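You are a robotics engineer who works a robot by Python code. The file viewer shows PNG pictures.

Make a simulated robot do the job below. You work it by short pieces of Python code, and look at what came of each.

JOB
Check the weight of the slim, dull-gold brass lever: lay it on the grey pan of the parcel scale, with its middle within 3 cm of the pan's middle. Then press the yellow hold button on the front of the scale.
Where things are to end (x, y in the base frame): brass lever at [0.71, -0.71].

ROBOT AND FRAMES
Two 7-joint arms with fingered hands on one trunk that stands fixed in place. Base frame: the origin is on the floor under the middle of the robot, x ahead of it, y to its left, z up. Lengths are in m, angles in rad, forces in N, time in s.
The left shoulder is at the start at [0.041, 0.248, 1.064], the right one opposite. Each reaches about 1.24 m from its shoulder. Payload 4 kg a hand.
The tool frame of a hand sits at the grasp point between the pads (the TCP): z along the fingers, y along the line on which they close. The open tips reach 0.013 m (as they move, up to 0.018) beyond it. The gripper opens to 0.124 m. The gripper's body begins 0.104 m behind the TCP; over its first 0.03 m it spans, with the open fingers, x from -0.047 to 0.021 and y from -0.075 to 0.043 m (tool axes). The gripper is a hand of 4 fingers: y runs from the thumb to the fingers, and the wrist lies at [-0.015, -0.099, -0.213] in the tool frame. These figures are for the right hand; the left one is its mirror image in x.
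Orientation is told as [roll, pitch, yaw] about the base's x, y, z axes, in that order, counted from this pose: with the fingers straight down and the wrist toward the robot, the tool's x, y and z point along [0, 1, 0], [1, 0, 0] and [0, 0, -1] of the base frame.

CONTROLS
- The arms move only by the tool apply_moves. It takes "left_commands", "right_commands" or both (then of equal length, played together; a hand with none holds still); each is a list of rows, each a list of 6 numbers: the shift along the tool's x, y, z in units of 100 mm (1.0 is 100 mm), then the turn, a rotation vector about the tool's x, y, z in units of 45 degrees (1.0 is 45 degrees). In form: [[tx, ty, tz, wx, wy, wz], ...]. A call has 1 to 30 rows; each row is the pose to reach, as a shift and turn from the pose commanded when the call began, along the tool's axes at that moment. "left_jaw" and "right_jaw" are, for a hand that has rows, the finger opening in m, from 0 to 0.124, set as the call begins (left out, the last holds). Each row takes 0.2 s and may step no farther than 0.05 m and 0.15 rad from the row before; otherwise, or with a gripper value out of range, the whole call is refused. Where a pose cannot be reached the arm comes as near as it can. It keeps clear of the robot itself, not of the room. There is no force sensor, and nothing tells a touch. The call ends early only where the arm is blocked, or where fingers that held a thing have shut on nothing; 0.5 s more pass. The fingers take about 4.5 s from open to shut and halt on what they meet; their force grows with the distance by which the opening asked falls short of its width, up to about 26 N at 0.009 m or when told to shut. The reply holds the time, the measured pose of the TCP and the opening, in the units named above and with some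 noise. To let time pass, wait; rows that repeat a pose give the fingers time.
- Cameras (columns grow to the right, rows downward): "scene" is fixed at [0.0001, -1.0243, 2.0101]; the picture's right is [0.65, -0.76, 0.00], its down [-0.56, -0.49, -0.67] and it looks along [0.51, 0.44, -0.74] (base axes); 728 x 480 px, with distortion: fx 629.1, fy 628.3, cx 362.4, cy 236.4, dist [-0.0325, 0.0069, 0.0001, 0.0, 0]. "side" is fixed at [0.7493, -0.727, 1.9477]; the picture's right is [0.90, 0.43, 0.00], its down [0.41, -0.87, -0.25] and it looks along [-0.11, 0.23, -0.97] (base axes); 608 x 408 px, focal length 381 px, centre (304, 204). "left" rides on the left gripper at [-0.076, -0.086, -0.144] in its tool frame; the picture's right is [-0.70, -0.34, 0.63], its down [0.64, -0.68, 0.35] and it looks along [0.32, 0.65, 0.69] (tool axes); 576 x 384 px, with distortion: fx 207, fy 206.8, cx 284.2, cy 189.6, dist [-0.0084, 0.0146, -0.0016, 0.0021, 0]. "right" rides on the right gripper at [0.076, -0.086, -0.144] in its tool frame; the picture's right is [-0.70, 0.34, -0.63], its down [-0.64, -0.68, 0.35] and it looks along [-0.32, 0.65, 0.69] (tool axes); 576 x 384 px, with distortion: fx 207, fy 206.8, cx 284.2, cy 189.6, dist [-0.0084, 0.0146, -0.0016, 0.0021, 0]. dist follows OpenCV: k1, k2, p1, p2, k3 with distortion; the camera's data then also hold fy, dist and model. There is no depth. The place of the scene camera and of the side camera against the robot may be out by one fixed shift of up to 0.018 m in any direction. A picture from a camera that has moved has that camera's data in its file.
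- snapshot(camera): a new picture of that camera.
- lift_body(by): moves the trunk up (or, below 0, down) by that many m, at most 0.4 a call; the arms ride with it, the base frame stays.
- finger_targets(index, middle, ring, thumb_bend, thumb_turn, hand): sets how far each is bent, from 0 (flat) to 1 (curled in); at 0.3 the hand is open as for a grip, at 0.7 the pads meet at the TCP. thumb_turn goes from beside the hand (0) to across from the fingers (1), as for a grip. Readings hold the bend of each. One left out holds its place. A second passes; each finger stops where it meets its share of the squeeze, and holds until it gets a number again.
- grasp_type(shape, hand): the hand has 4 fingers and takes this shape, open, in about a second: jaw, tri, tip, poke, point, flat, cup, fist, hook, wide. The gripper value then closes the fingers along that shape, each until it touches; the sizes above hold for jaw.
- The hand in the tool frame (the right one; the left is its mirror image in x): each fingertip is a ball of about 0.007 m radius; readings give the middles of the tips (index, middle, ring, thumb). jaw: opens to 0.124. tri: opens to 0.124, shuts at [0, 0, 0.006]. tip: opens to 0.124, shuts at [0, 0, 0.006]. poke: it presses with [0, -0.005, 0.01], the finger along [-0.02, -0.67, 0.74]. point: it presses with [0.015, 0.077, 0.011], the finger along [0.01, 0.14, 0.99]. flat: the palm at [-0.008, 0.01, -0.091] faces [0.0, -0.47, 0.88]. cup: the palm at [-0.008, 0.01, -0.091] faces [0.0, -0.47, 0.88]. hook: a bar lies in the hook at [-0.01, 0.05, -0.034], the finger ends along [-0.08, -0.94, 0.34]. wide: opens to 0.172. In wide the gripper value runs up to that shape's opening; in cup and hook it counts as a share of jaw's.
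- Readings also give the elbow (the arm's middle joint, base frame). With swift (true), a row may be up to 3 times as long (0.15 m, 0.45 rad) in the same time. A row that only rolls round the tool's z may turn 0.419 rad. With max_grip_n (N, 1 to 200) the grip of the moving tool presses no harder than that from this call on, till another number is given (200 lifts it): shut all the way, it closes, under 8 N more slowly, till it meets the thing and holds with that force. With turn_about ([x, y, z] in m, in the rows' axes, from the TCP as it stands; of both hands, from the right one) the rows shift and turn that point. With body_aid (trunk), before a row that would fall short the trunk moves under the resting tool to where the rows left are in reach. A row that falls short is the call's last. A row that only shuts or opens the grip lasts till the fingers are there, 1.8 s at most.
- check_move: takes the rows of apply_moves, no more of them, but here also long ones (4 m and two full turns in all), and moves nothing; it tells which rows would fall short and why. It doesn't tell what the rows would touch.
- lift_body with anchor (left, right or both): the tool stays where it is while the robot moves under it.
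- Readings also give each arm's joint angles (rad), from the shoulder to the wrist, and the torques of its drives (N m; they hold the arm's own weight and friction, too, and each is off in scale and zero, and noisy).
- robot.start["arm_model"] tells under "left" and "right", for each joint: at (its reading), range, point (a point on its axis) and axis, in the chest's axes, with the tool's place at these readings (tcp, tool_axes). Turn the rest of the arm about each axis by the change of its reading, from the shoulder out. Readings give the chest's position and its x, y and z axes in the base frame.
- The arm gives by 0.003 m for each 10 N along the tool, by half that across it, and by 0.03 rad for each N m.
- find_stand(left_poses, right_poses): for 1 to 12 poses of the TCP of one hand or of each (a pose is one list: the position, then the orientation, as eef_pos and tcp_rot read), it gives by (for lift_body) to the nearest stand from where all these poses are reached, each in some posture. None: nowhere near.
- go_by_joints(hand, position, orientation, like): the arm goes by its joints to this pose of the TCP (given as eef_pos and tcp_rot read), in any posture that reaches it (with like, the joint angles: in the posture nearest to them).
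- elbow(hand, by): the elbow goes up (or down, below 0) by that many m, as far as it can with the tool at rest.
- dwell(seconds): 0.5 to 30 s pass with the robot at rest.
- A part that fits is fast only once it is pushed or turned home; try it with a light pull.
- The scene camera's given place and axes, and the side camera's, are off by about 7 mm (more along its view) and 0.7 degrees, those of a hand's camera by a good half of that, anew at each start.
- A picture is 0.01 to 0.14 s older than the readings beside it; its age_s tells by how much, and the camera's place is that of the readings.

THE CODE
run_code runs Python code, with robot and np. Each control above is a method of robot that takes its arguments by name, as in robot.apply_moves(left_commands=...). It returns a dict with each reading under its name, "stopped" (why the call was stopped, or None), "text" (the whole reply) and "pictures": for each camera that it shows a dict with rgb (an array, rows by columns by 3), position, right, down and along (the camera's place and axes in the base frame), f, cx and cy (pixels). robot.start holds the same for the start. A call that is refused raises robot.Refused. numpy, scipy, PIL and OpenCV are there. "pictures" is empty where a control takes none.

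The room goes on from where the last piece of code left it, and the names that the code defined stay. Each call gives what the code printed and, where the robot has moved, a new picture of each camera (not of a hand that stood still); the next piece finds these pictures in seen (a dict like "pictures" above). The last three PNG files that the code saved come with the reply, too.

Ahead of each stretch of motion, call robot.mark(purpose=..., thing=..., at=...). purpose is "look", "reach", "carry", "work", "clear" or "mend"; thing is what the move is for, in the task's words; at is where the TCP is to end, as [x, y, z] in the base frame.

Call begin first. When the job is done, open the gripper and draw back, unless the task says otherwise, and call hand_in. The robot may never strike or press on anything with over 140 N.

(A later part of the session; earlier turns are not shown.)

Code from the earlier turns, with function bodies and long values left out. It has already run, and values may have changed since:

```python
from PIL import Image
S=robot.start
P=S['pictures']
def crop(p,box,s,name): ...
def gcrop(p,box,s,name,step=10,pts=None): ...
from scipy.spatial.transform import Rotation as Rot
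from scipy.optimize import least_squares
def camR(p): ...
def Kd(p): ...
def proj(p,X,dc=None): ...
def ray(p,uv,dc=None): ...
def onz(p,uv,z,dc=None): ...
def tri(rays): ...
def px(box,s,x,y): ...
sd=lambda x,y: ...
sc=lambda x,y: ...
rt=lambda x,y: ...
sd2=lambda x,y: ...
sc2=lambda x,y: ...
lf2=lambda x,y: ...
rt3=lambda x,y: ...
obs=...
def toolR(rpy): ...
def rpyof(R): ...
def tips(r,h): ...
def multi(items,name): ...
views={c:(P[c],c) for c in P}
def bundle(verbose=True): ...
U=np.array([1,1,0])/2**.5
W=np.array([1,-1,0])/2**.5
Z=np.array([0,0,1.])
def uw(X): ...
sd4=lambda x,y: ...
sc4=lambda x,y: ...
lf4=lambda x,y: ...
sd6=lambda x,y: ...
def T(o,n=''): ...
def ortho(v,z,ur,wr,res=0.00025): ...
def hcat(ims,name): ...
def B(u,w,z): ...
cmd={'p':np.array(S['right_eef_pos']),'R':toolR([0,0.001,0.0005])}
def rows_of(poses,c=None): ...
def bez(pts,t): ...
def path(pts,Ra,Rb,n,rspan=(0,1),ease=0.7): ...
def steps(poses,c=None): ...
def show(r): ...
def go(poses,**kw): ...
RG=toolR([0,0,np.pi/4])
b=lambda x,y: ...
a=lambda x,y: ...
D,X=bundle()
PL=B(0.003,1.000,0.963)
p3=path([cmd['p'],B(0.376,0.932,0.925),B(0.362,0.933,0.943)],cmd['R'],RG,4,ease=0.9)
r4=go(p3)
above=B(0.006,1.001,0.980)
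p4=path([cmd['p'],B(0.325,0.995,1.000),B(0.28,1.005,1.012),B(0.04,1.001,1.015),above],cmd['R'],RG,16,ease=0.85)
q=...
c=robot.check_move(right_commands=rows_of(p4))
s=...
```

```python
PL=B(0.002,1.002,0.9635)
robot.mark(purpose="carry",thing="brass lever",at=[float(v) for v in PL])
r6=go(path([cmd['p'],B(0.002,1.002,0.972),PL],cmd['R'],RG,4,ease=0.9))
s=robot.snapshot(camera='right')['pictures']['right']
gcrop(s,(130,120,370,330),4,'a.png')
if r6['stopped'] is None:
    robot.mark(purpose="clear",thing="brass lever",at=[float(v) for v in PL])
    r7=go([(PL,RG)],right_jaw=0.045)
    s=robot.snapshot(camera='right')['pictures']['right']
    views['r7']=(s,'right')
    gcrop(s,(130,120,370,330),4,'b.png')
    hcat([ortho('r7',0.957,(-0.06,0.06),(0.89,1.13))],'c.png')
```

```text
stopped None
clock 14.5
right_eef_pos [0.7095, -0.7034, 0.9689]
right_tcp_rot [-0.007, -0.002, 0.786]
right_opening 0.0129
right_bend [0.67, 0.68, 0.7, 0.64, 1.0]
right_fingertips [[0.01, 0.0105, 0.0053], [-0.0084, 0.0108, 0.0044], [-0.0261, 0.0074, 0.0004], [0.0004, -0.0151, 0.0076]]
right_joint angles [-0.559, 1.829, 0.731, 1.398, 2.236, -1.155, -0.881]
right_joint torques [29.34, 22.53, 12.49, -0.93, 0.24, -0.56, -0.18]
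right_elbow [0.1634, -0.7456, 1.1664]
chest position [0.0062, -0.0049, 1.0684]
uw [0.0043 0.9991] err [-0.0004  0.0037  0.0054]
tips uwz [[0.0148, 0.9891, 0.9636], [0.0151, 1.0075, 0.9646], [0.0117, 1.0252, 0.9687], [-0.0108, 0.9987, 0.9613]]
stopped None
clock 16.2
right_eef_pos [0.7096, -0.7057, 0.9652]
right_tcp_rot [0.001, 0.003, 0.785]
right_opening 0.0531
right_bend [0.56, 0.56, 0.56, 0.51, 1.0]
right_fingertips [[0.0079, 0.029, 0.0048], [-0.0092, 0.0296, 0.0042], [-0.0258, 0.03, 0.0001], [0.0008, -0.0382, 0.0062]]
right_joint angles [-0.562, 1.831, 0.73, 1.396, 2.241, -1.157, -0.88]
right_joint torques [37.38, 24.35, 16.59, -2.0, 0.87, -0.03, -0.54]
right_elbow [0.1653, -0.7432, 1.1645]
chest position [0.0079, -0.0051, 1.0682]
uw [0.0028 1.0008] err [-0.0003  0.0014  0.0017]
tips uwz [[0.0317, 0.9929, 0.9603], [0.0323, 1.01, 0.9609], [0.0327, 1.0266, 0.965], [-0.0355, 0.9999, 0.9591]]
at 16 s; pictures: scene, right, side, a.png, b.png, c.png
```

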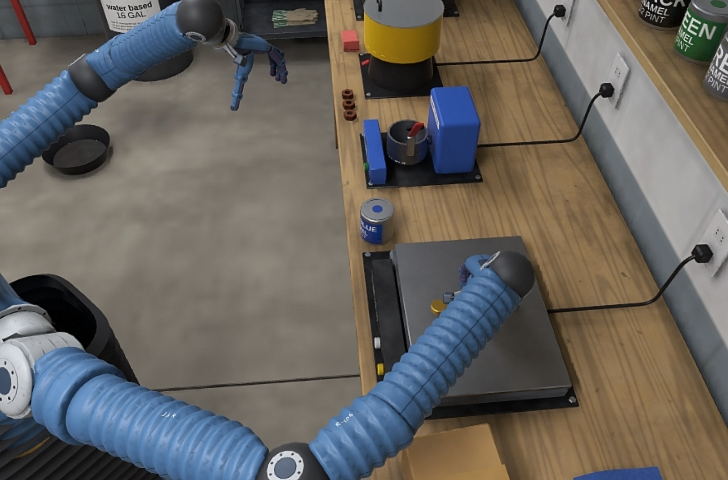

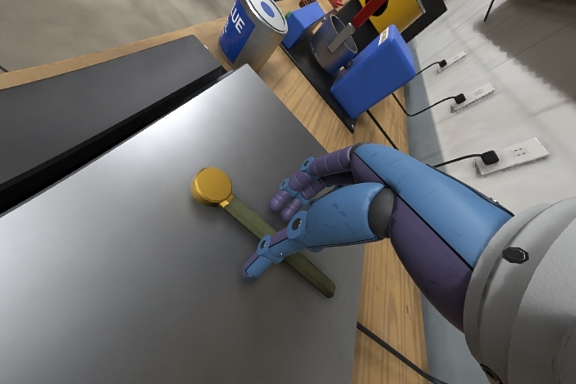

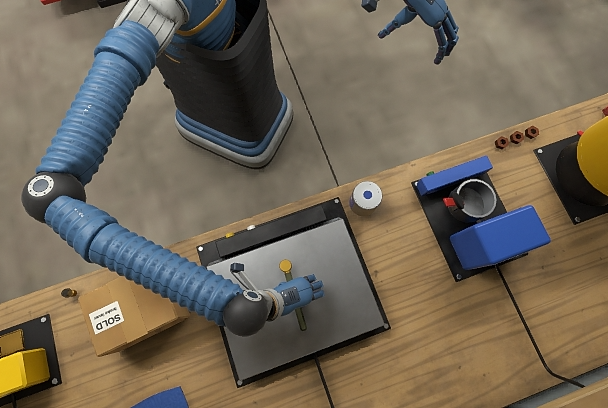

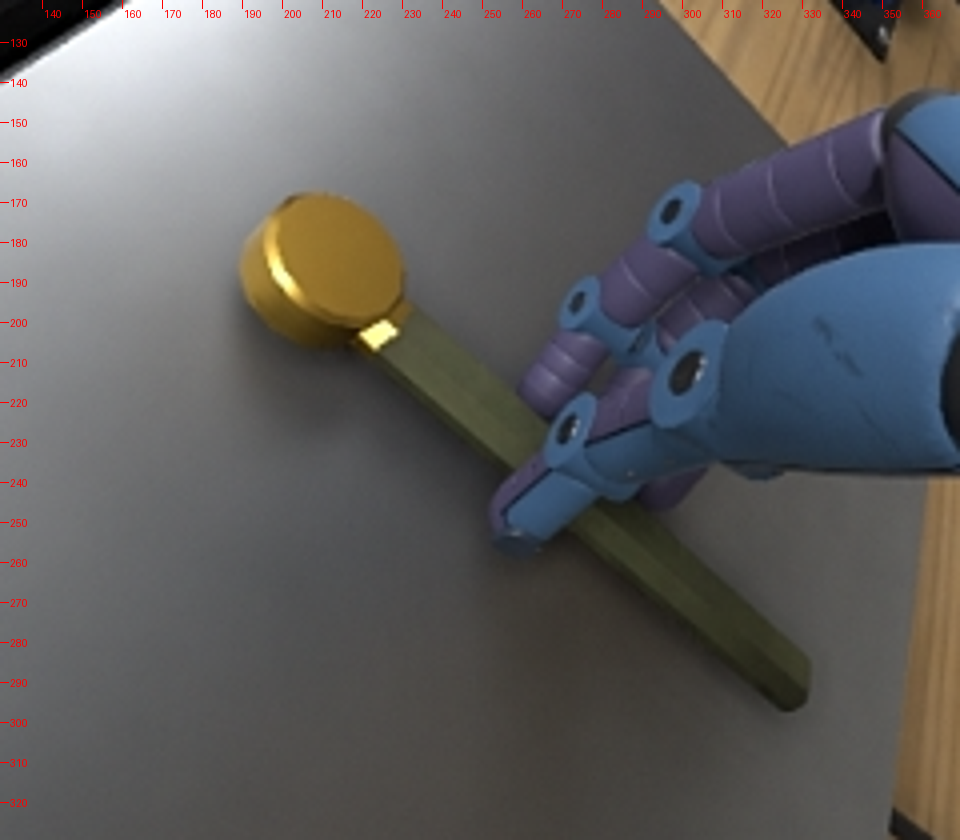

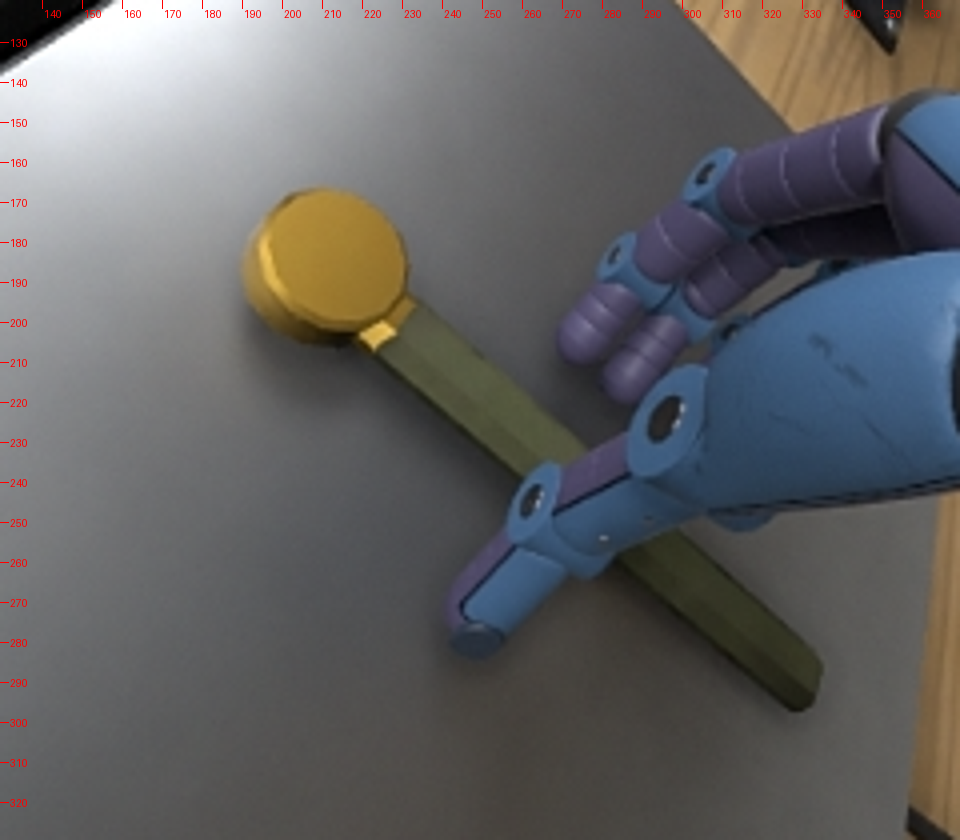

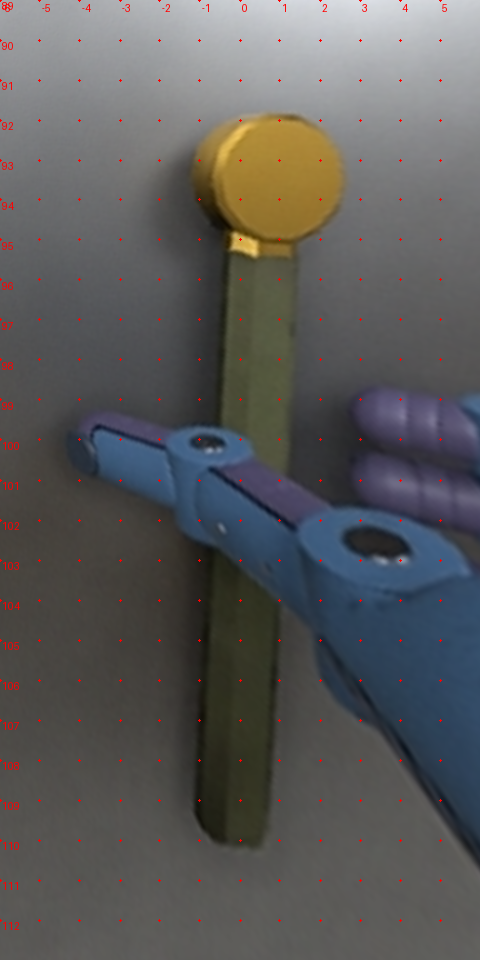

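```python
AM=S['arm_model']['right']
def fk(q,r=None):
    r=r or r7
    Tm=np.eye(4);pts=[]
    for i in range(7):
        pt=np.array(AM['point'][i]);ax=np.array(AM['axis'][i]);ax/=np.linalg.norm(ax)
        pts.append(Tm[:3,:3]@pt+Tm[:3,3])
        Ri=Rot.from_rotvec(ax*(q[i]-AM['at'][i])).as_matrix()
        A=np.eye(4);A[:3,:3]=Ri;A[:3,3]=pt-Ri@pt;Tm=Tm@A
    C=np.array(r['chest axes']).T;c=np.array(r['chest position'])
    return C@(Tm[:3,:3]@np.array(AM['tcp'])+Tm[:3,3])+c,C@Tm[:3,:3]@np.array(AM['tool_axes']).T,np.array(pts)@C.T+c
q=np.array(r7['right_joint angles']);print(fk(q)[0],r7['right_eef_pos'],fk(q)[2][3],r7['right_elbow'])
lo,hi=np.array(AM['range']).T
def ik(p,R,q0):
    f=lambda q:np.r_[(fk(q)[0]-p)*1000,Rot.from_matrix(R.T@fk(q)[1]).as_rotvec()*300,(q-q0)*1.0]
    return least_squares(f,q0,bounds=(lo,hi)).x
ftip=np.array([0.015,0.077,0.011]);fdir=np.array([0.01,0.14,0.99]);fdir/=np.linalg.norm(fdir)
th=np.radians(27);dd=np.cos(th)*W-np.sin(th)*Z+0.08*U;dd/=np.linalg.norm(dd)
f0=RG@fdir;ax=np.cross(f0,dd);RP=Rot.from_rotvec(ax/np.linalg.norm(ax)*np.arccos(f0@dd)).as_matrix()@RG
BW=np.array([U,W,Z]);print('axes in uwz',(BW@RP).T.round(2),rpyof(RP))
ball=ftip-0.007*fdir
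preP=B(-0.1093,0.755,0.937)-RP@ball
print('preP',BW@preP)
p5=path([cmd['p'],B(0.002,1.002,1.075),B(-0.16,0.80,1.06),B(-0.186,0.745,1.02),preP],cmd['R'],RP,16,(0.15,0.95),ease=0.8)
print(steps(p5))
for p,R in p5:
    q=ik(p,R,q);pts=fk(q)[2]
    tp=p+np.array(r7['right_fingertips'])@R.T
    print((BW@p).round(3),'tipz',tp[:,2].min().round(3),'cam',(BW@(p+R@np.array([.076,-.086,-.144]))).round(3),'q',q.round(2),'el',(BW@pts[3]).round(2),proj(P['side'],pts[3]).round())
c=robot.check_move(right_commands=rows_of(p5+[(preP+0.05*W-0.008*Z,RP)]));print(c['text'])
```

```text
[ 0.70617981 -0.70093599  0.97456745] [0.7096, -0.7057, 0.9652] [ 0.16645271 -0.74500959  1.16500195] [0.1653, -0.7432, 1.1645]
axes in uwz [[ 0.13 -0.45 -0.88]
 [ 0.99  0.12  0.09]
 [-0.06  0.89 -0.46]] [-1.08930099 -0.09199655  0.66899378]
preP [-0.18624965  0.74933209  0.94506939]
(np.float64(0.03513991569571396), 0.11176030634174576)
[0.002 1.002 0.972] tipz 0.966 cam [-0.084  0.926  1.116] q [-0.58  1.84  0.73  1.37  2.26 -1.16 -0.9 ] el [-0.4   0.65  1.17] [[ 56. 191.]]
[-0.001  0.998  0.987] tipz 0.981 cam [-0.087  0.922  1.131] q [-0.55  1.84  0.74  1.37  2.25 -1.18 -0.88] el [-0.41  0.64  1.17] [[ 54. 190.]]
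[-0.008  0.989  1.004] tipz 0.998 cam [-0.094  0.909  1.146] q [-0.5   1.81  0.74  1.42  2.2  -1.2  -0.85] el [-0.42  0.64  1.16] [[ 49. 190.]]
[-0.021  0.973  1.02 ] tipz 1.013 cam [-0.106  0.884  1.157] q [-0.43  1.74  0.75  1.5   2.09 -1.21 -0.79] el [-0.45  0.63  1.14] [[ 43. 191.]]
[-0.038  0.952  1.031] tipz 1.025 cam [-0.122  0.852  1.161] q [-0.36  1.65  0.79  1.61  1.95 -1.24 -0.72] el [-0.47  0.61  1.11] [[ 40. 193.]]
[-0.057  0.927  1.039] tipz 1.033 cam [-0.14   0.815  1.159] q [-0.31  1.55  0.85  1.73  1.8  -1.29 -0.67] el [-0.49  0.59  1.07] [[ 42. 195.]]
[-0.077  0.9    1.043] tipz 1.036 cam [-0.159  0.775  1.151] q [-0.28  1.44  0.92  1.86  1.66 -1.33 -0.63] el [-0.51  0.58  1.02] [[ 47. 196.]]
[-0.098  0.872  1.043] tipz 1.036 cam [-0.178  0.735  1.137] q [-0.27  1.33  0.99  1.99  1.55 -1.37 -0.62] el [-0.52  0.55  0.97] [[ 52. 195.]]
[-0.119  0.844  1.04 ] tipz 1.033 cam [-0.197  0.696  1.118] q [-0.28  1.23  1.06  2.11  1.44 -1.4  -0.64] el [-0.53  0.53  0.92] [[ 58. 192.]]
[-0.139  0.817  1.033] tipz 1.026 cam [-0.215  0.66   1.094] q [-0.29  1.12  1.12  2.23  1.36 -1.41 -0.67] el [-0.54  0.5   0.88] [[ 64. 188.]]
[-0.157  0.792  1.022] tipz 1.015 cam [-0.23   0.629  1.066] q [-0.3   1.01  1.17  2.33  1.28 -1.4  -0.72] el [-0.54  0.46  0.84] [[ 70. 182.]]
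[-0.171  0.771  1.007] tipz 1.0 cam [-0.242  0.604  1.035] q [-0.32  0.91  1.2   2.41  1.21 -1.36 -0.78] el [-0.54  0.42  0.8 ] [[ 76. 175.]]
[-0.18   0.757  0.988] tipz 0.981 cam [-0.25   0.587  1.001] q [-0.34  0.8   1.2   2.48  1.14 -1.3  -0.86] el [-0.53  0.38  0.76] [[ 82. 166.]]
[-0.185  0.751  0.969] tipz 0.962 cam [-0.252  0.579  0.97 ] q [-0.35  0.71  1.18  2.51  1.08 -1.23 -0.93] el [-0.52  0.35  0.73] [[ 87. 159.]]
[-0.186  0.749  0.954] tipz 0.947 cam [-0.252  0.577  0.946] q [-0.31  0.64  1.14  2.51  1.05 -1.21 -1.02] el [-0.5   0.33  0.7 ] [[ 97. 156.]]
[-0.186  0.749  0.945] tipz 0.938 cam [-0.252  0.578  0.936] q [-0.26  0.6   1.12  2.51  1.03 -1.23 -1.06] el [-0.48  0.33  0.68] [[105. 155.]]
right hand would fall short: row 14, 15, 16 (row 14: joint 4 at its end (1 is at the shoulder); short by 0.003 m and 0.017 rad; another posture of the arm reaches the last pose; with body_aid the robot looks for a place from which the rows are in reach)
right fingertips at the last pose, as now bent (base frame): [[0.456, -0.677, 0.932], [0.46, -0.683, 0.948], [0.461, -0.687, 0.965], [0.408, -0.721, 0.933]]
at 16 s; pictures: scene, side
```

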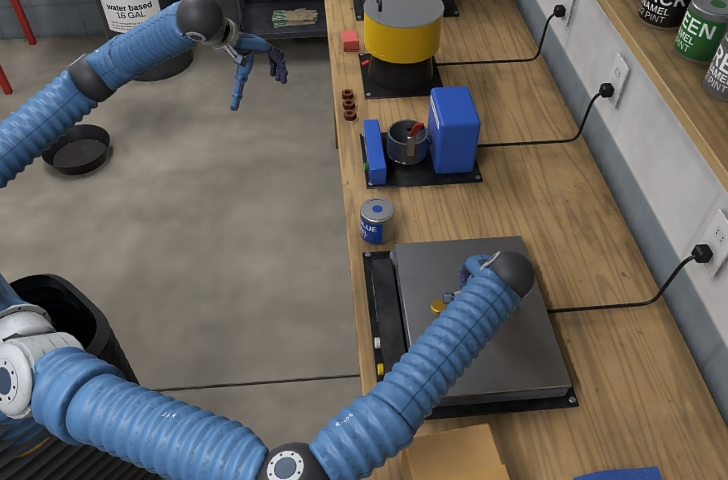

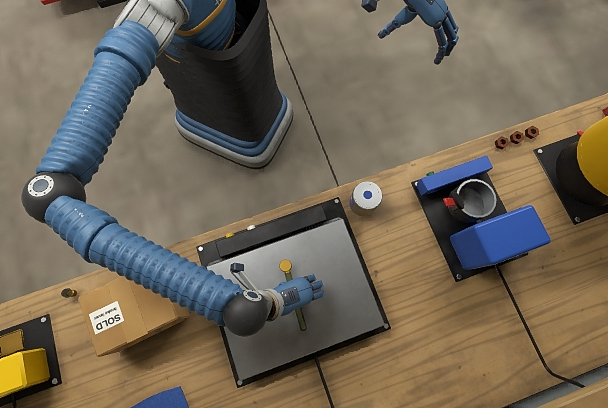

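```python
def plan(thd,uu,wpre=0.765):
    th=np.radians(thd);dd=np.cos(th)*W-np.sin(th)*Z+uu*U;dd/=np.linalg.norm(dd)
    ax=np.cross(f0,dd);RP=Rot.from_rotvec(ax/np.linalg.norm(ax)*np.arccos(f0@dd)).as_matrix()@RG
    preP=B(-0.1093,wpre,0.940)-RP@ball
    e=BW@preP
    p5=path([cmd['p'],B(0.002,1.002,1.075),B(e[0]+0.025,0.81,1.05),B(e[0],e[1]-0.008,1.02),preP],cmd['R'],RP,16,(0.15,0.95),ease=0.8)
    return dd,RP,preP,p5
for thd,uu in[(27,0.2),(30,0.2),(30,0.3),(35,0.15),(35,0.25)]:
    dd,RP,preP,p5=plan(thd,uu)
    q=np.array(r7['right_joint angles']);m=0
    for p,R in p5: q=ik(p,R,q);m=max(m,q[3])
    c=robot.check_move(right_commands=rows_of(p5+[(preP+0.04*W-0.01*Z,RP)]))
    print(thd,uu,'off',np.degrees(np.arccos(dd@W)).round(),(BW@preP).round(3),q.round(2),m.round(2),c['text'].split('\n')[0][:90])
    print((BW@RP).T.round(2).tolist())
```

```text
27 0.2 off 29.0 [-0.187  0.765  0.939] [-0.34  0.59  1.14  2.46  1.16 -1.07 -1.09] 2.46 every row is in reach
[[0.2, -0.47, -0.86], [0.98, 0.05, 0.21], [0.06, 0.88, -0.47]]
30 0.2 off 32.0 [-0.187  0.765  0.94 ] [-0.34  0.62  1.15  2.45  1.18 -1.12 -1.05] 2.45 every row is in reach
[[0.19, -0.51, -0.84], [0.98, 0.05, 0.19], [0.06, 0.86, -0.51]]
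30 0.3 off 34.0 [-0.186  0.77   0.933] [-0.32  0.58  1.16  2.41  1.3  -1.08 -1.12] 2.41 every row is in reach
[[0.24, -0.54, -0.81], [0.96, -0.0, 0.28], [0.15, 0.84, -0.52]]
35 0.15 off 36.0 [-0.187  0.764  0.945] [-0.34  0.7   1.16  2.45  1.17 -1.22 -0.96] 2.45 every row is in reach
[[0.15, -0.58, -0.8], [0.99, 0.08, 0.13], [0.01, 0.81, -0.58]]
35 0.25 off 37.0 [-0.187  0.768  0.937] [-0.32  0.65  1.17  2.41  1.27 -1.17 -1.02] 2.41 every row is in reach
[[0.2, -0.59, -0.78], [0.98, 0.03, 0.22], [0.11, 0.8, -0.59]]
at 16 s; pictures: scene, side
```

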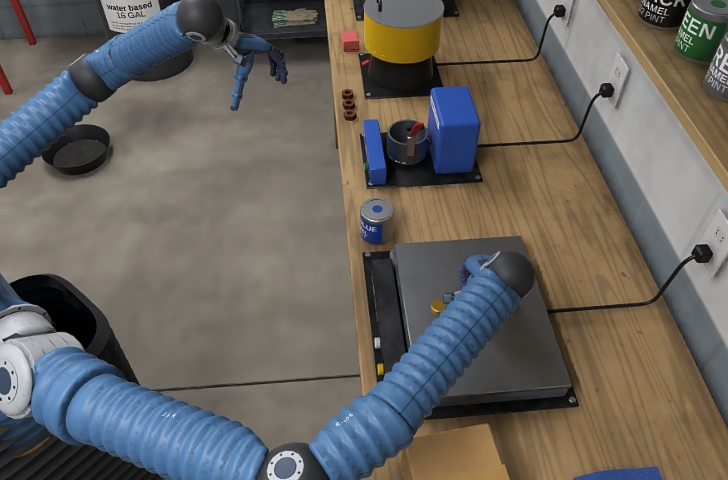

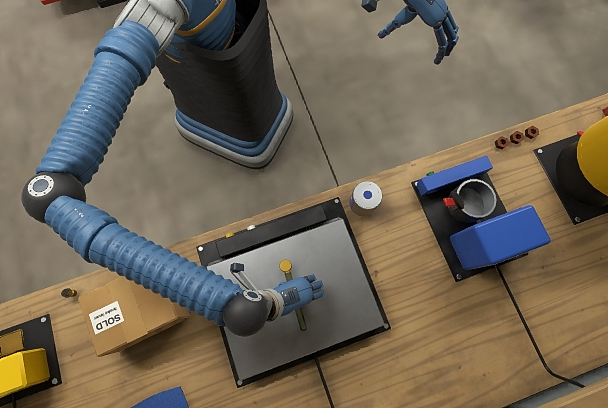

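```python
th=np.radians(27);dd=np.cos(th)*W-np.sin(th)*Z+0.22*U;dd/=np.linalg.norm(dd)
ax=np.cross(f0,dd);RP=Rot.from_rotvec(ax/np.linalg.norm(ax)*np.arccos(f0@dd)).as_matrix()@RG
cand=[Rot.from_rotvec(dd*a_).as_matrix()@RP for a_ in(-0.1,0.1)]
RP=min(cand,key=lambda R:R[2,1]);print((BW@RP).T.round(2).tolist())
preP=B(-0.111,0.765,0.946)-RP@ball;e=BW@preP
p5=path([cmd['p'],B(0.002,1.002,1.075),B(e[0]+0.025,0.81,1.05),B(e[0],e[1]-0.004,1.02),preP],cmd['R'],RP,16,(0.15,0.95),ease=0.8)
print(steps(p5))
for p,R in p5:
    tp=(p+np.array(r7['right_fingertips'])@R.T)@BW.T
    print((BW@p).round(3),tp[:,1].max().round(3),tp[:,2].min().round(3))
c=robot.check_move(right_commands=rows_of(p5+[(preP+0.04*W-0.016*Z,RP)]));print(c['text'])
if 'every row is in reach' in c['text']:
    robot.mark(purpose="reach",thing="yellow hold button",at=[float(v) for v in preP])
    r8=go(p5)
    if r8['stopped'] is None and np.linalg.norm(np.array(r8['right_eef_pos'])-preP)<0.008:
        r9=robot.grasp_type(shape='point',hand='right');show(r9)
        s=robot.snapshot(camera='right')['pictures']['right'];views['r9']=(s,'right')
        pp=proj(s,[X['yellow'],X['white'],X['boltFR'],X['baseFR'],X['panFR'],X['panFL'],X['baseFL']]+list(tips(r9,'right')),D['right']);print(pp.round(1))
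        gcrop(s,(160,60,400,300),5,'a.png',pts=pp)
```

```text
[[0.12, -0.46, -0.88], [0.99, -0.01, 0.14], [0.08, 0.89, -0.46]]
(np.float64(0.03338276483051674), 0.11103500755147391)
[0.002 1.002 0.972] 1.027 0.966
[-0.001  0.999  0.986] 1.025 0.979
[-0.008  0.991  1.002] 1.016 0.996
[-0.02   0.976  1.017] 1.002 1.011
[-0.037  0.956  1.029] 0.982 1.022
[-0.056  0.934  1.036] 0.959 1.029
[-0.076  0.909  1.04 ] 0.933 1.032
[-0.098  0.883  1.04 ] 0.907 1.032
[-0.119  0.857  1.037] 0.879 1.029
[-0.139  0.832  1.031] 0.853 1.023
[-0.157  0.809  1.022] 0.828 1.013
[-0.172  0.79   1.009] 0.807 1.0
[-0.182  0.777  0.991] 0.791 0.982
[-0.187  0.77   0.973] 0.783 0.964
[-0.188  0.769  0.959] 0.781 0.95
[-0.188  0.769  0.95 ] 0.781 0.942
every row is in reach
right fingertips at the last pose, as now bent (base frame): [[0.459, -0.682, 0.931], [0.463, -0.688, 0.947], [0.465, -0.693, 0.963], [0.417, -0.732, 0.929]]
stopped None
clock 19.9
right_eef_pos [0.4097, -0.6737, 0.9513]
right_tcp_rot [-1.09, -0.136, 0.8]
right_opening 0.0453
right_bend [0.56, 0.56, 0.56, 0.56, 1.0]
right_fingertips [[0.0077, 0.0302, 0.0052], [-0.0092, 0.0296, 0.0042], [-0.0258, 0.03, 0.0001], [-0.0003, -0.0312, 0.0073]]
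right_joint angles [-0.264, 0.609, 1.166, 2.454, 1.223, -1.185, -1.18]
right_joint torques [-0.9, 20.4, 8.36, 3.01, 0.21, 0.37, -0.34]
right_elbow [-0.1059, -0.5747, 0.6846]
chest position [0.0048, -0.0038, 1.0677]
uw [-0.1867  0.7661] err [-0.0011  0.0035  0.0009]
tips uwz [[-0.1555, 0.7667, 0.9462], [-0.1581, 0.7736, 0.9615], [-0.1599, 0.7777, 0.978], [-0.2171, 0.7731, 0.944]]
stopped None
clock 21.5
right_eef_pos [0.4107, -0.6742, 0.9526]
right_tcp_rot [-1.09, -0.136, 0.8]
right_opening 0.1165
right_bend [0.25, 0.99, 0.98, 1.0, 0.86]
right_fingertips [[0.0148, 0.0772, 0.0039], [-0.0097, -0.012, -0.0684], [-0.0229, -0.0138, -0.0728], [0.0222, 0.0513, -0.031]]
right_joint angles [-0.264, 0.613, 1.166, 2.452, 1.225, -1.187, -1.178]
right_joint torques [-0.02, 20.25, 7.49, 3.51, 0.0, 0.52, -0.38]
right_elbow [-0.1084, -0.5735, 0.6867]
chest position [0.0047, -0.0038, 1.0677]
uw [-0.1863  0.7671] err [-0.0001  0.003   0.0022]
tips uwz [[-0.1079, 0.7626, 0.9483], [-0.2045, 0.7112, 0.9908], [-0.2081, 0.7135, 1.0042], [-0.1353, 0.7286, 0.9543]]
[[263.9 187.8]
 [275.  158.7]
 [223.1 247.4]
 [210.6 252.7]
 [254.6 269.2]
 [300.8 120.1]
 [292.7  81.5]
 [287.  169.9]
 [338.9 233.7]
 [356.4 246.3]
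 [296.3 166.2]]
at 21 s; pictures: scene, right, side, a.png
```

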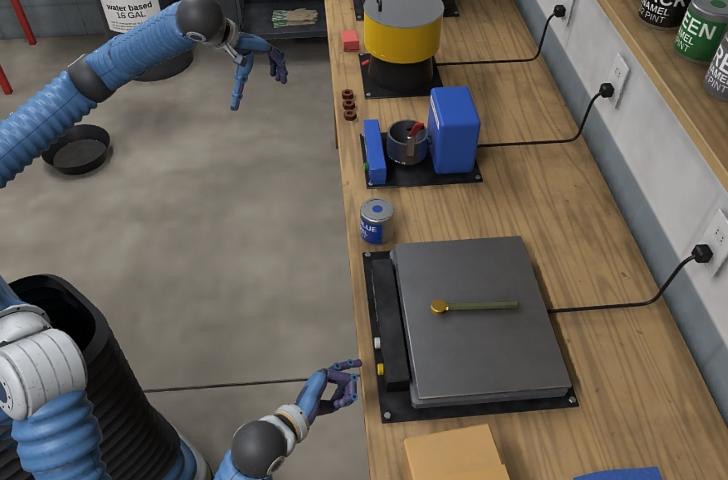

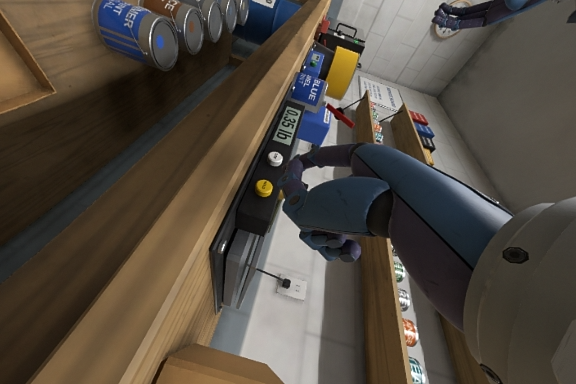

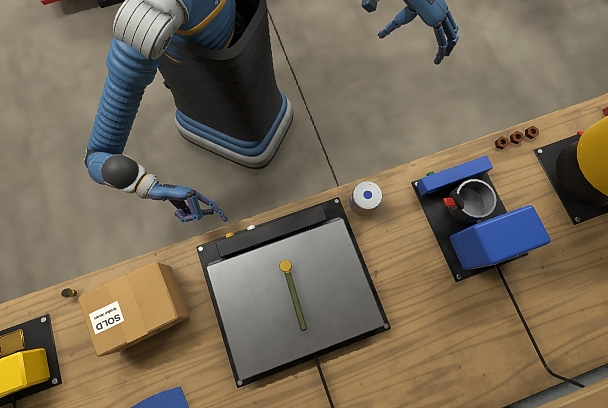

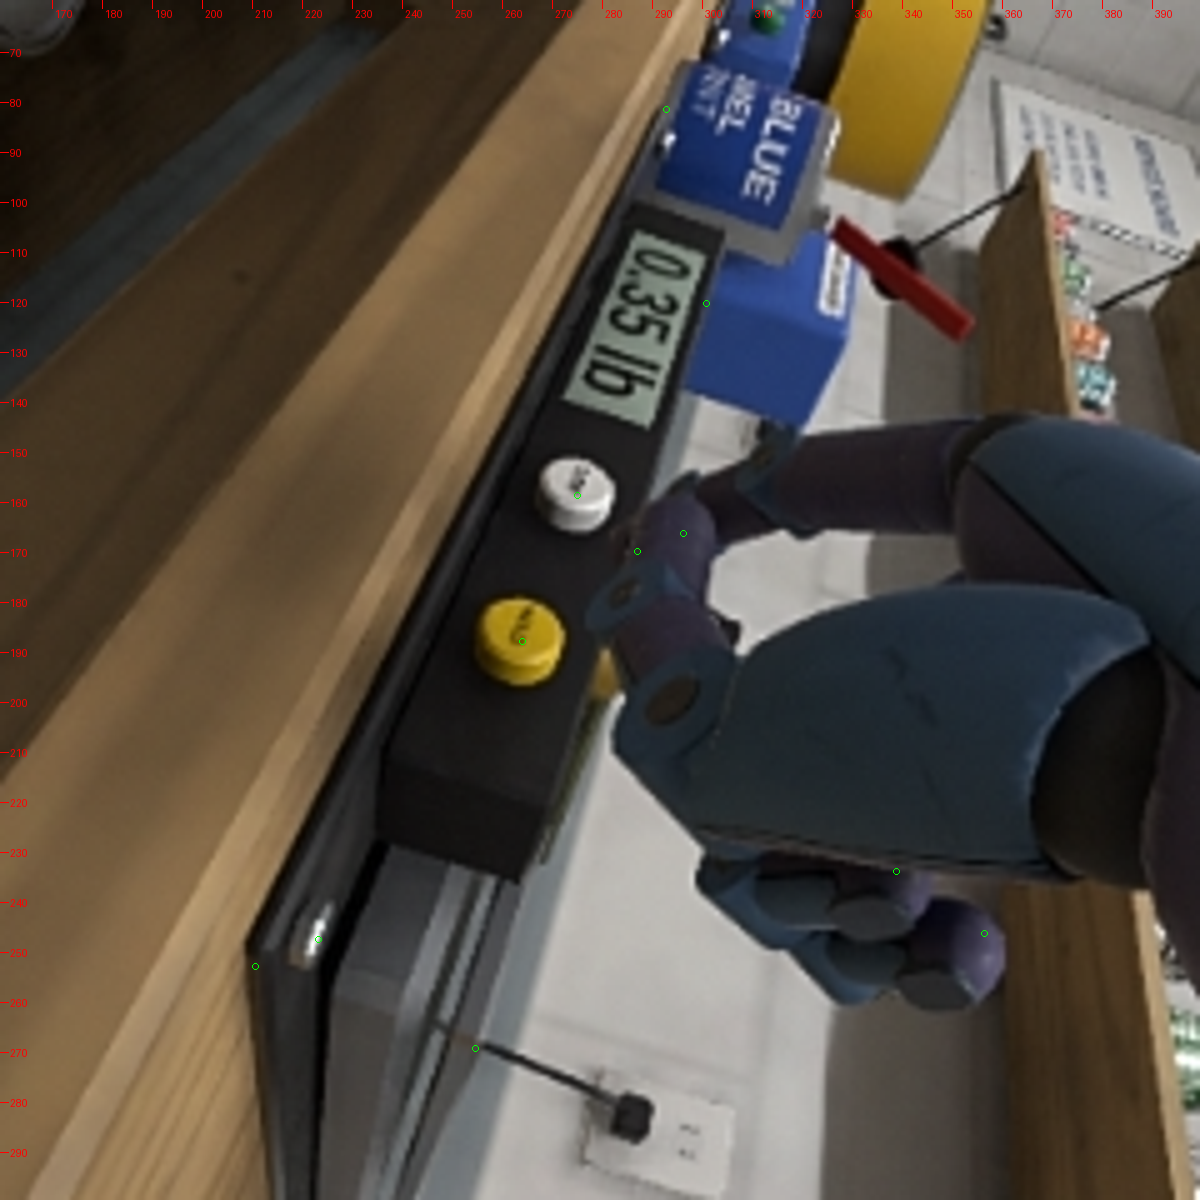

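```python
V9=dict(seen);views['sc9']=(V9['scene'],'scene');views['sd9']=(V9['side'],'side')
a=lambda x,y:px((160,60),5,x,y)
for k,uv in {'yellow':a(520,642),'white':a(577,495)}.items(): obs[k]['r9']=uv
D,X=bundle(False)
for k in('yellow','white'):print(k,(BW@X[k]).round(4))
hcat([ortho(v,0.928,(-0.18,-0.02),(0.72,0.88),0.0003) for v in('sc9','sd9')],'a.png')
def ring(u,w,z,r): return [B(u+r*np.cos(t),w,z+r*np.sin(t)) for t in np.linspace(0,2*np.pi,12,endpoint=False)]
yb=BW@X['yellow']
mod=ring(yb[0],0.799,yb[2],0.01)+ring(yb[0],0.809,yb[2],0.01)
multi([(views['r9'][0],(240,150,300,210),10,proj(views['r9'][0],mod,D['right'])),(V9['scene'],(335,335,395,395),10,proj(V9['scene'],mod+list(tips(r9,'right')),D['scene']))],'b.png')
```

```text
yellow [-0.1094  0.8039  0.9278]
white [-0.0496  0.8036  0.9278]
at 21 s; pictures: a.png, t.png, b.png
```

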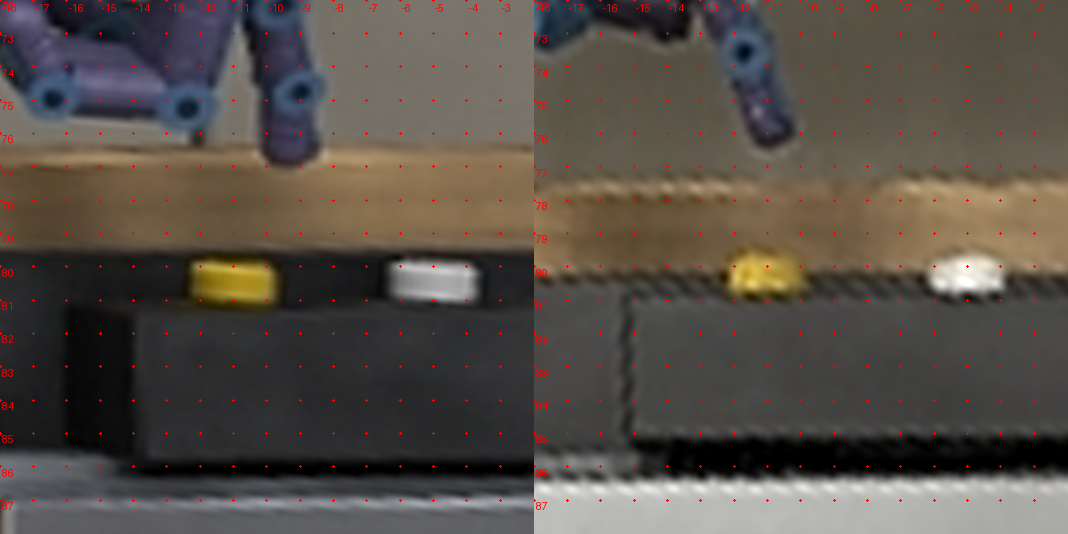

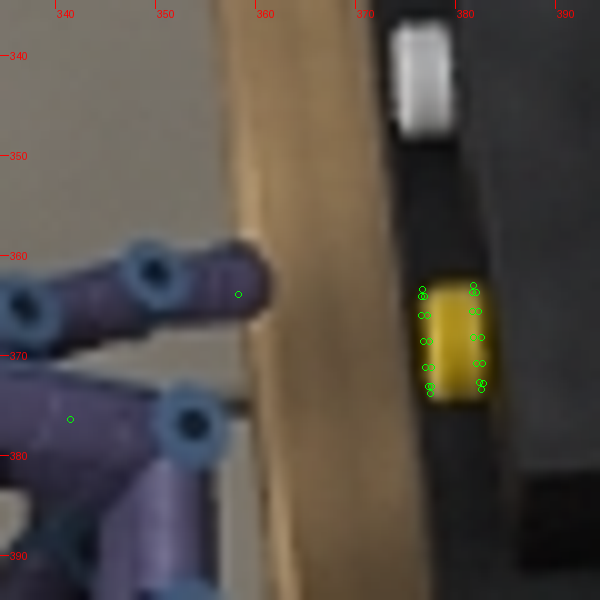

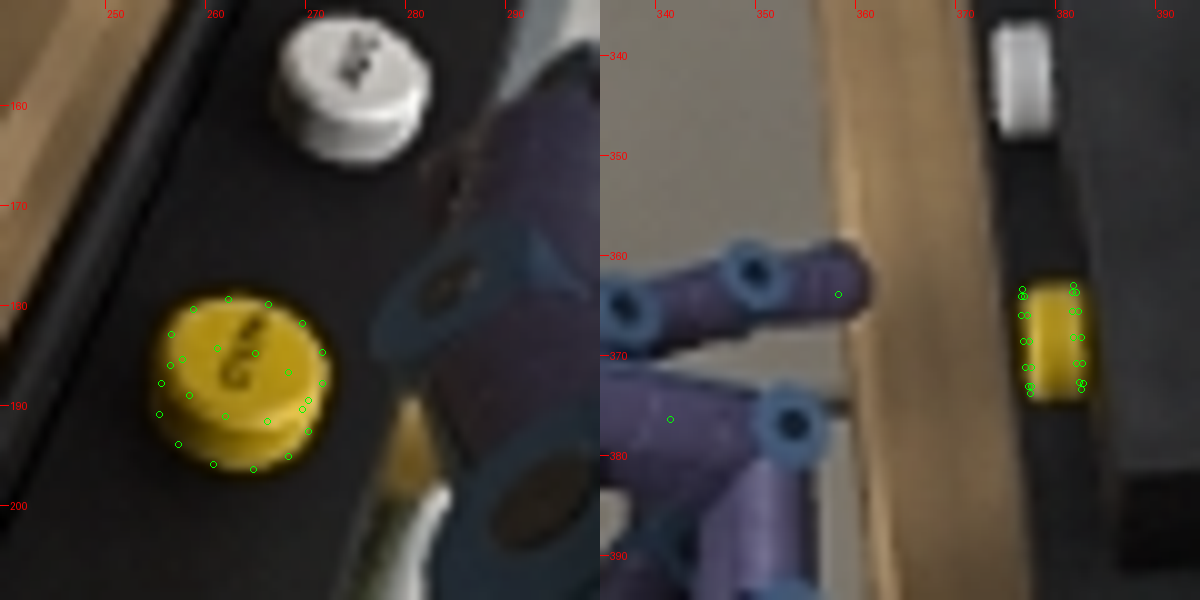

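```python
c0=cmd['p'].copy()
offs=[(-0.0003,0.002,-0.003),(-0.001,0.007,-0.010),(-0.0017,0.014,-0.0165),(-0.002,0.022,-0.0193),(-0.002,0.029,-0.0195),(-0.002,0.034,-0.0195),(-0.002,0.037,-0.0195)]
p6=[(c0+B(*o),RP) for o in offs]
robot.mark(purpose="work",thing="yellow hold button",at=[float(v) for v in p6[-1][0]])
r10=go(p6)
s=robot.snapshot(camera='right')['pictures']['right'];s2=robot.snapshot(camera='scene')['pictures']['scene']
views['sc10']=(s2,'scene')
gcrop(s,(230,70,350,230),7,'a.png')
hcat([ortho(v,0.928,(-0.18,-0.02),(0.72,0.88),0.0003) for v in('sc9','sc10')],'b.png')
```

```text
stopped None
clock 23.2
right_eef_pos [0.4339, -0.7, 0.934]
right_tcp_rot [-1.091, -0.135, 0.807]
right_opening 0.0001
right_bend [0.25, 1.0, 1.0, 1.0, 0.89]
right_fingertips [[0.0153, 0.0774, 0.0056], [-0.0087, -0.0118, -0.0702], [-0.0237, -0.0126, -0.0751], [0.0203, 0.0484, -0.0304]]
right_joint angles [-0.251, 0.623, 1.112, 2.375, 1.211, -1.14, -1.236]
right_joint torques [2.44, 21.42, 8.11, 2.53, -0.09, 0.59, -0.37]
right_elbow [-0.1015, -0.5799, 0.6827]
chest position [0.0046, -0.0038, 1.0677]
uw [-0.1882  0.8018] err [-0.0017  0.0047  0.0031]
tips uwz [[-0.1094, 0.798, 0.9284], [-0.2065, 0.7439, 0.9722], [-0.2093, 0.7466, 0.9875], [-0.1405, 0.7644, 0.9366]]
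at 23 s; pictures: scene, right, side, a.png, b.png
```

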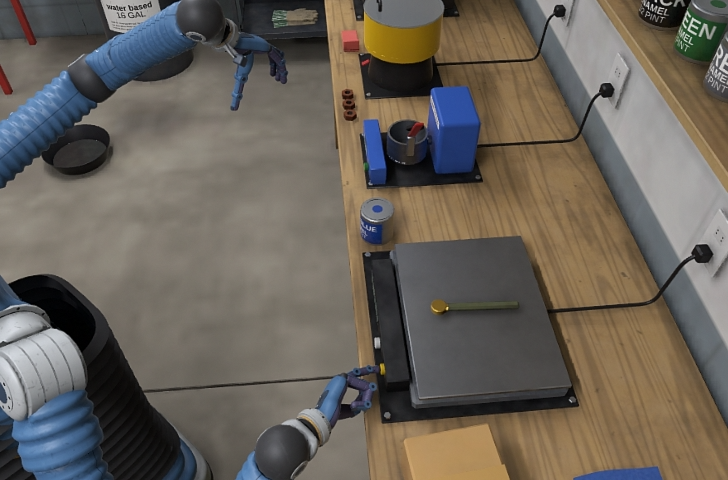

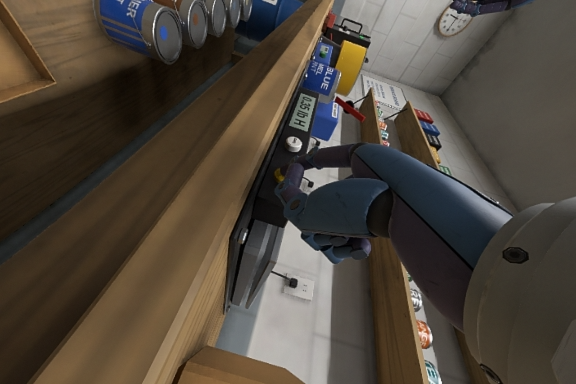

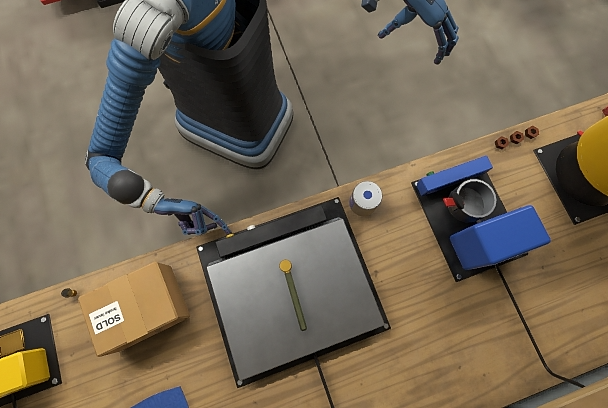

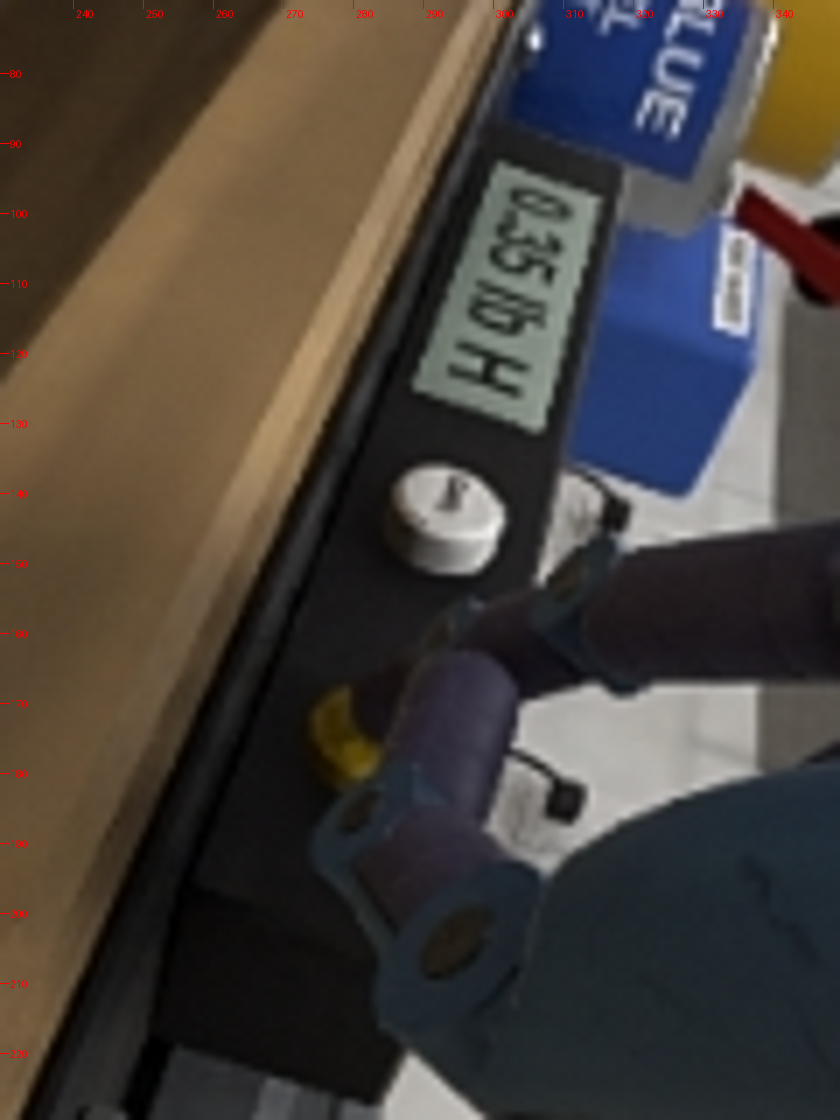

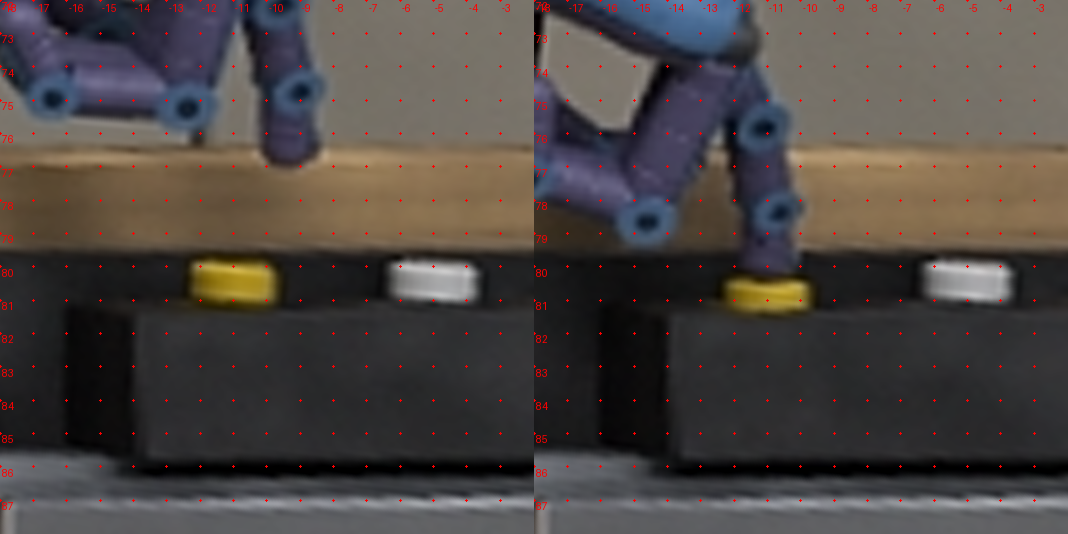

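```python
e=BW@cmd['p']
for endp in [B(-0.235,0.745,1.09),B(-0.26,0.745,1.10),B(-0.28,0.75,1.12)]:
    p7=path([cmd['p'],B(e[0],e[1]-0.055,e[2]+0.005),B(e[0]-0.03,0.755,1.0),endp],RP,RP,9,ease=0.8)
    c=robot.check_move(right_commands=rows_of(p7));print(steps(p7),c['text'])
    if 'every row is in reach' in c['text']:
        robot.mark(purpose="clear",thing="yellow hold button",at=[float(v) for v in endp])
        r11=go(p7)
        if r11['stopped'] is None:
            r12=robot.grasp_type(shape='jaw',hand='right');show(r12)
        break
s=robot.snapshot(camera='right')['pictures']['right']
views['scE']=(robot.snapshot(camera='scene')['pictures']['scene'],'scene');views['sdE']=(robot.snapshot(camera='side')['pictures']['side'],'side')
c_=proj(s,B(0.03,0.81,0.928),D['right'])[0];print(c_)
x0=int(max(c_[0]-60,0));y0=int(max(c_[1]-60,0))
gcrop(s,(x0,y0,x0+130,y0+130),8,'a.png')
hcat([ortho(v,0.955,(-0.22,0.22),(0.78,1.2),0.0007) for v in('scE','sdE')],'b.png')
Image.fromarray(np.vstack([P['side']['rgb'],views['sdE'][0]['rgb'],np.clip(np.abs(P['side']['rgb'].astype(int)-views['sdE'][0]['rgb'])*3,0,255).astype(np.uint8)])).save('c.png')
```

```text
(np.float64(0.029586229818917086), 1.2290705499656485e-16) every row is in reach
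right fingertips at the last pose, as now bent (base frame): [[0.412, -0.633, 1.087], [0.306, -0.662, 1.13], [0.305, -0.666, 1.146], [0.367, -0.631, 1.095]]
stopped None
clock 25.4
right_eef_pos [0.3593, -0.6899, 1.0917]
right_tcp_rot [-1.089, -0.136, 0.801]
right_opening 0.0001
right_bend [0.25, 1.0, 1.0, 1.0, 0.89]
right_fingertips [[0.0135, 0.0772, 0.0049], [-0.0087, -0.0118, -0.0702], [-0.0237, -0.0126, -0.0751], [0.0203, 0.0484, -0.0304]]
right_joint angles [-0.243, 0.843, 1.449, 2.412, 1.438, -1.386, -1.028]
right_joint torques [-0.21, 23.41, 6.94, 0.35, 0.05, 0.42, -0.37]
right_elbow [-0.0767, -0.6584, 0.7684]
chest position [0.0056, -0.0038, 1.0688]
uw [-0.2338  0.7419] err [-0.0013  0.0031  0.0017]
tips uwz [[-0.1554, 0.7388, 1.0881], [-0.2518, 0.684, 1.13], [-0.2547, 0.6866, 1.1453], [-0.1859, 0.7048, 1.0944]]
stopped None
clock 26.3
right_eef_pos [0.3593, -0.6899, 1.0916]
right_tcp_rot [-1.09, -0.136, 0.801]
right_opening 0.1158
right_bend [0.3, 0.33, 0.38, 0.32, 0.98]
right_fingertips [[0.0079, 0.0691, 0.0052], [-0.0091, 0.0648, 0.0057], [-0.0263, 0.0566, 0.0013], [0.0014, -0.0658, 0.0029]]
right_joint angles [-0.243, 0.841, 1.449, 2.414, 1.436, -1.386, -1.03]
right_joint torques [-0.36, 24.41, 7.62, 0.48, 0.02, 0.49, -0.32]
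right_elbow [-0.0767, -0.6584, 0.7684]
chest position [0.0056, -0.0039, 1.0688]
uw [-0.2338  0.7419] err [-0.0013  0.0031  0.0016]
tips uwz [[-0.164, 0.7418, 1.0916], [-0.1702, 0.7502, 1.1058], [-0.1806, 0.7544, 1.1218], [-0.2986, 0.7448, 1.0801]]
[219.41117639 107.29833467]
at 26 s; pictures: scene, right, side, a.png, b.png, c.png
```

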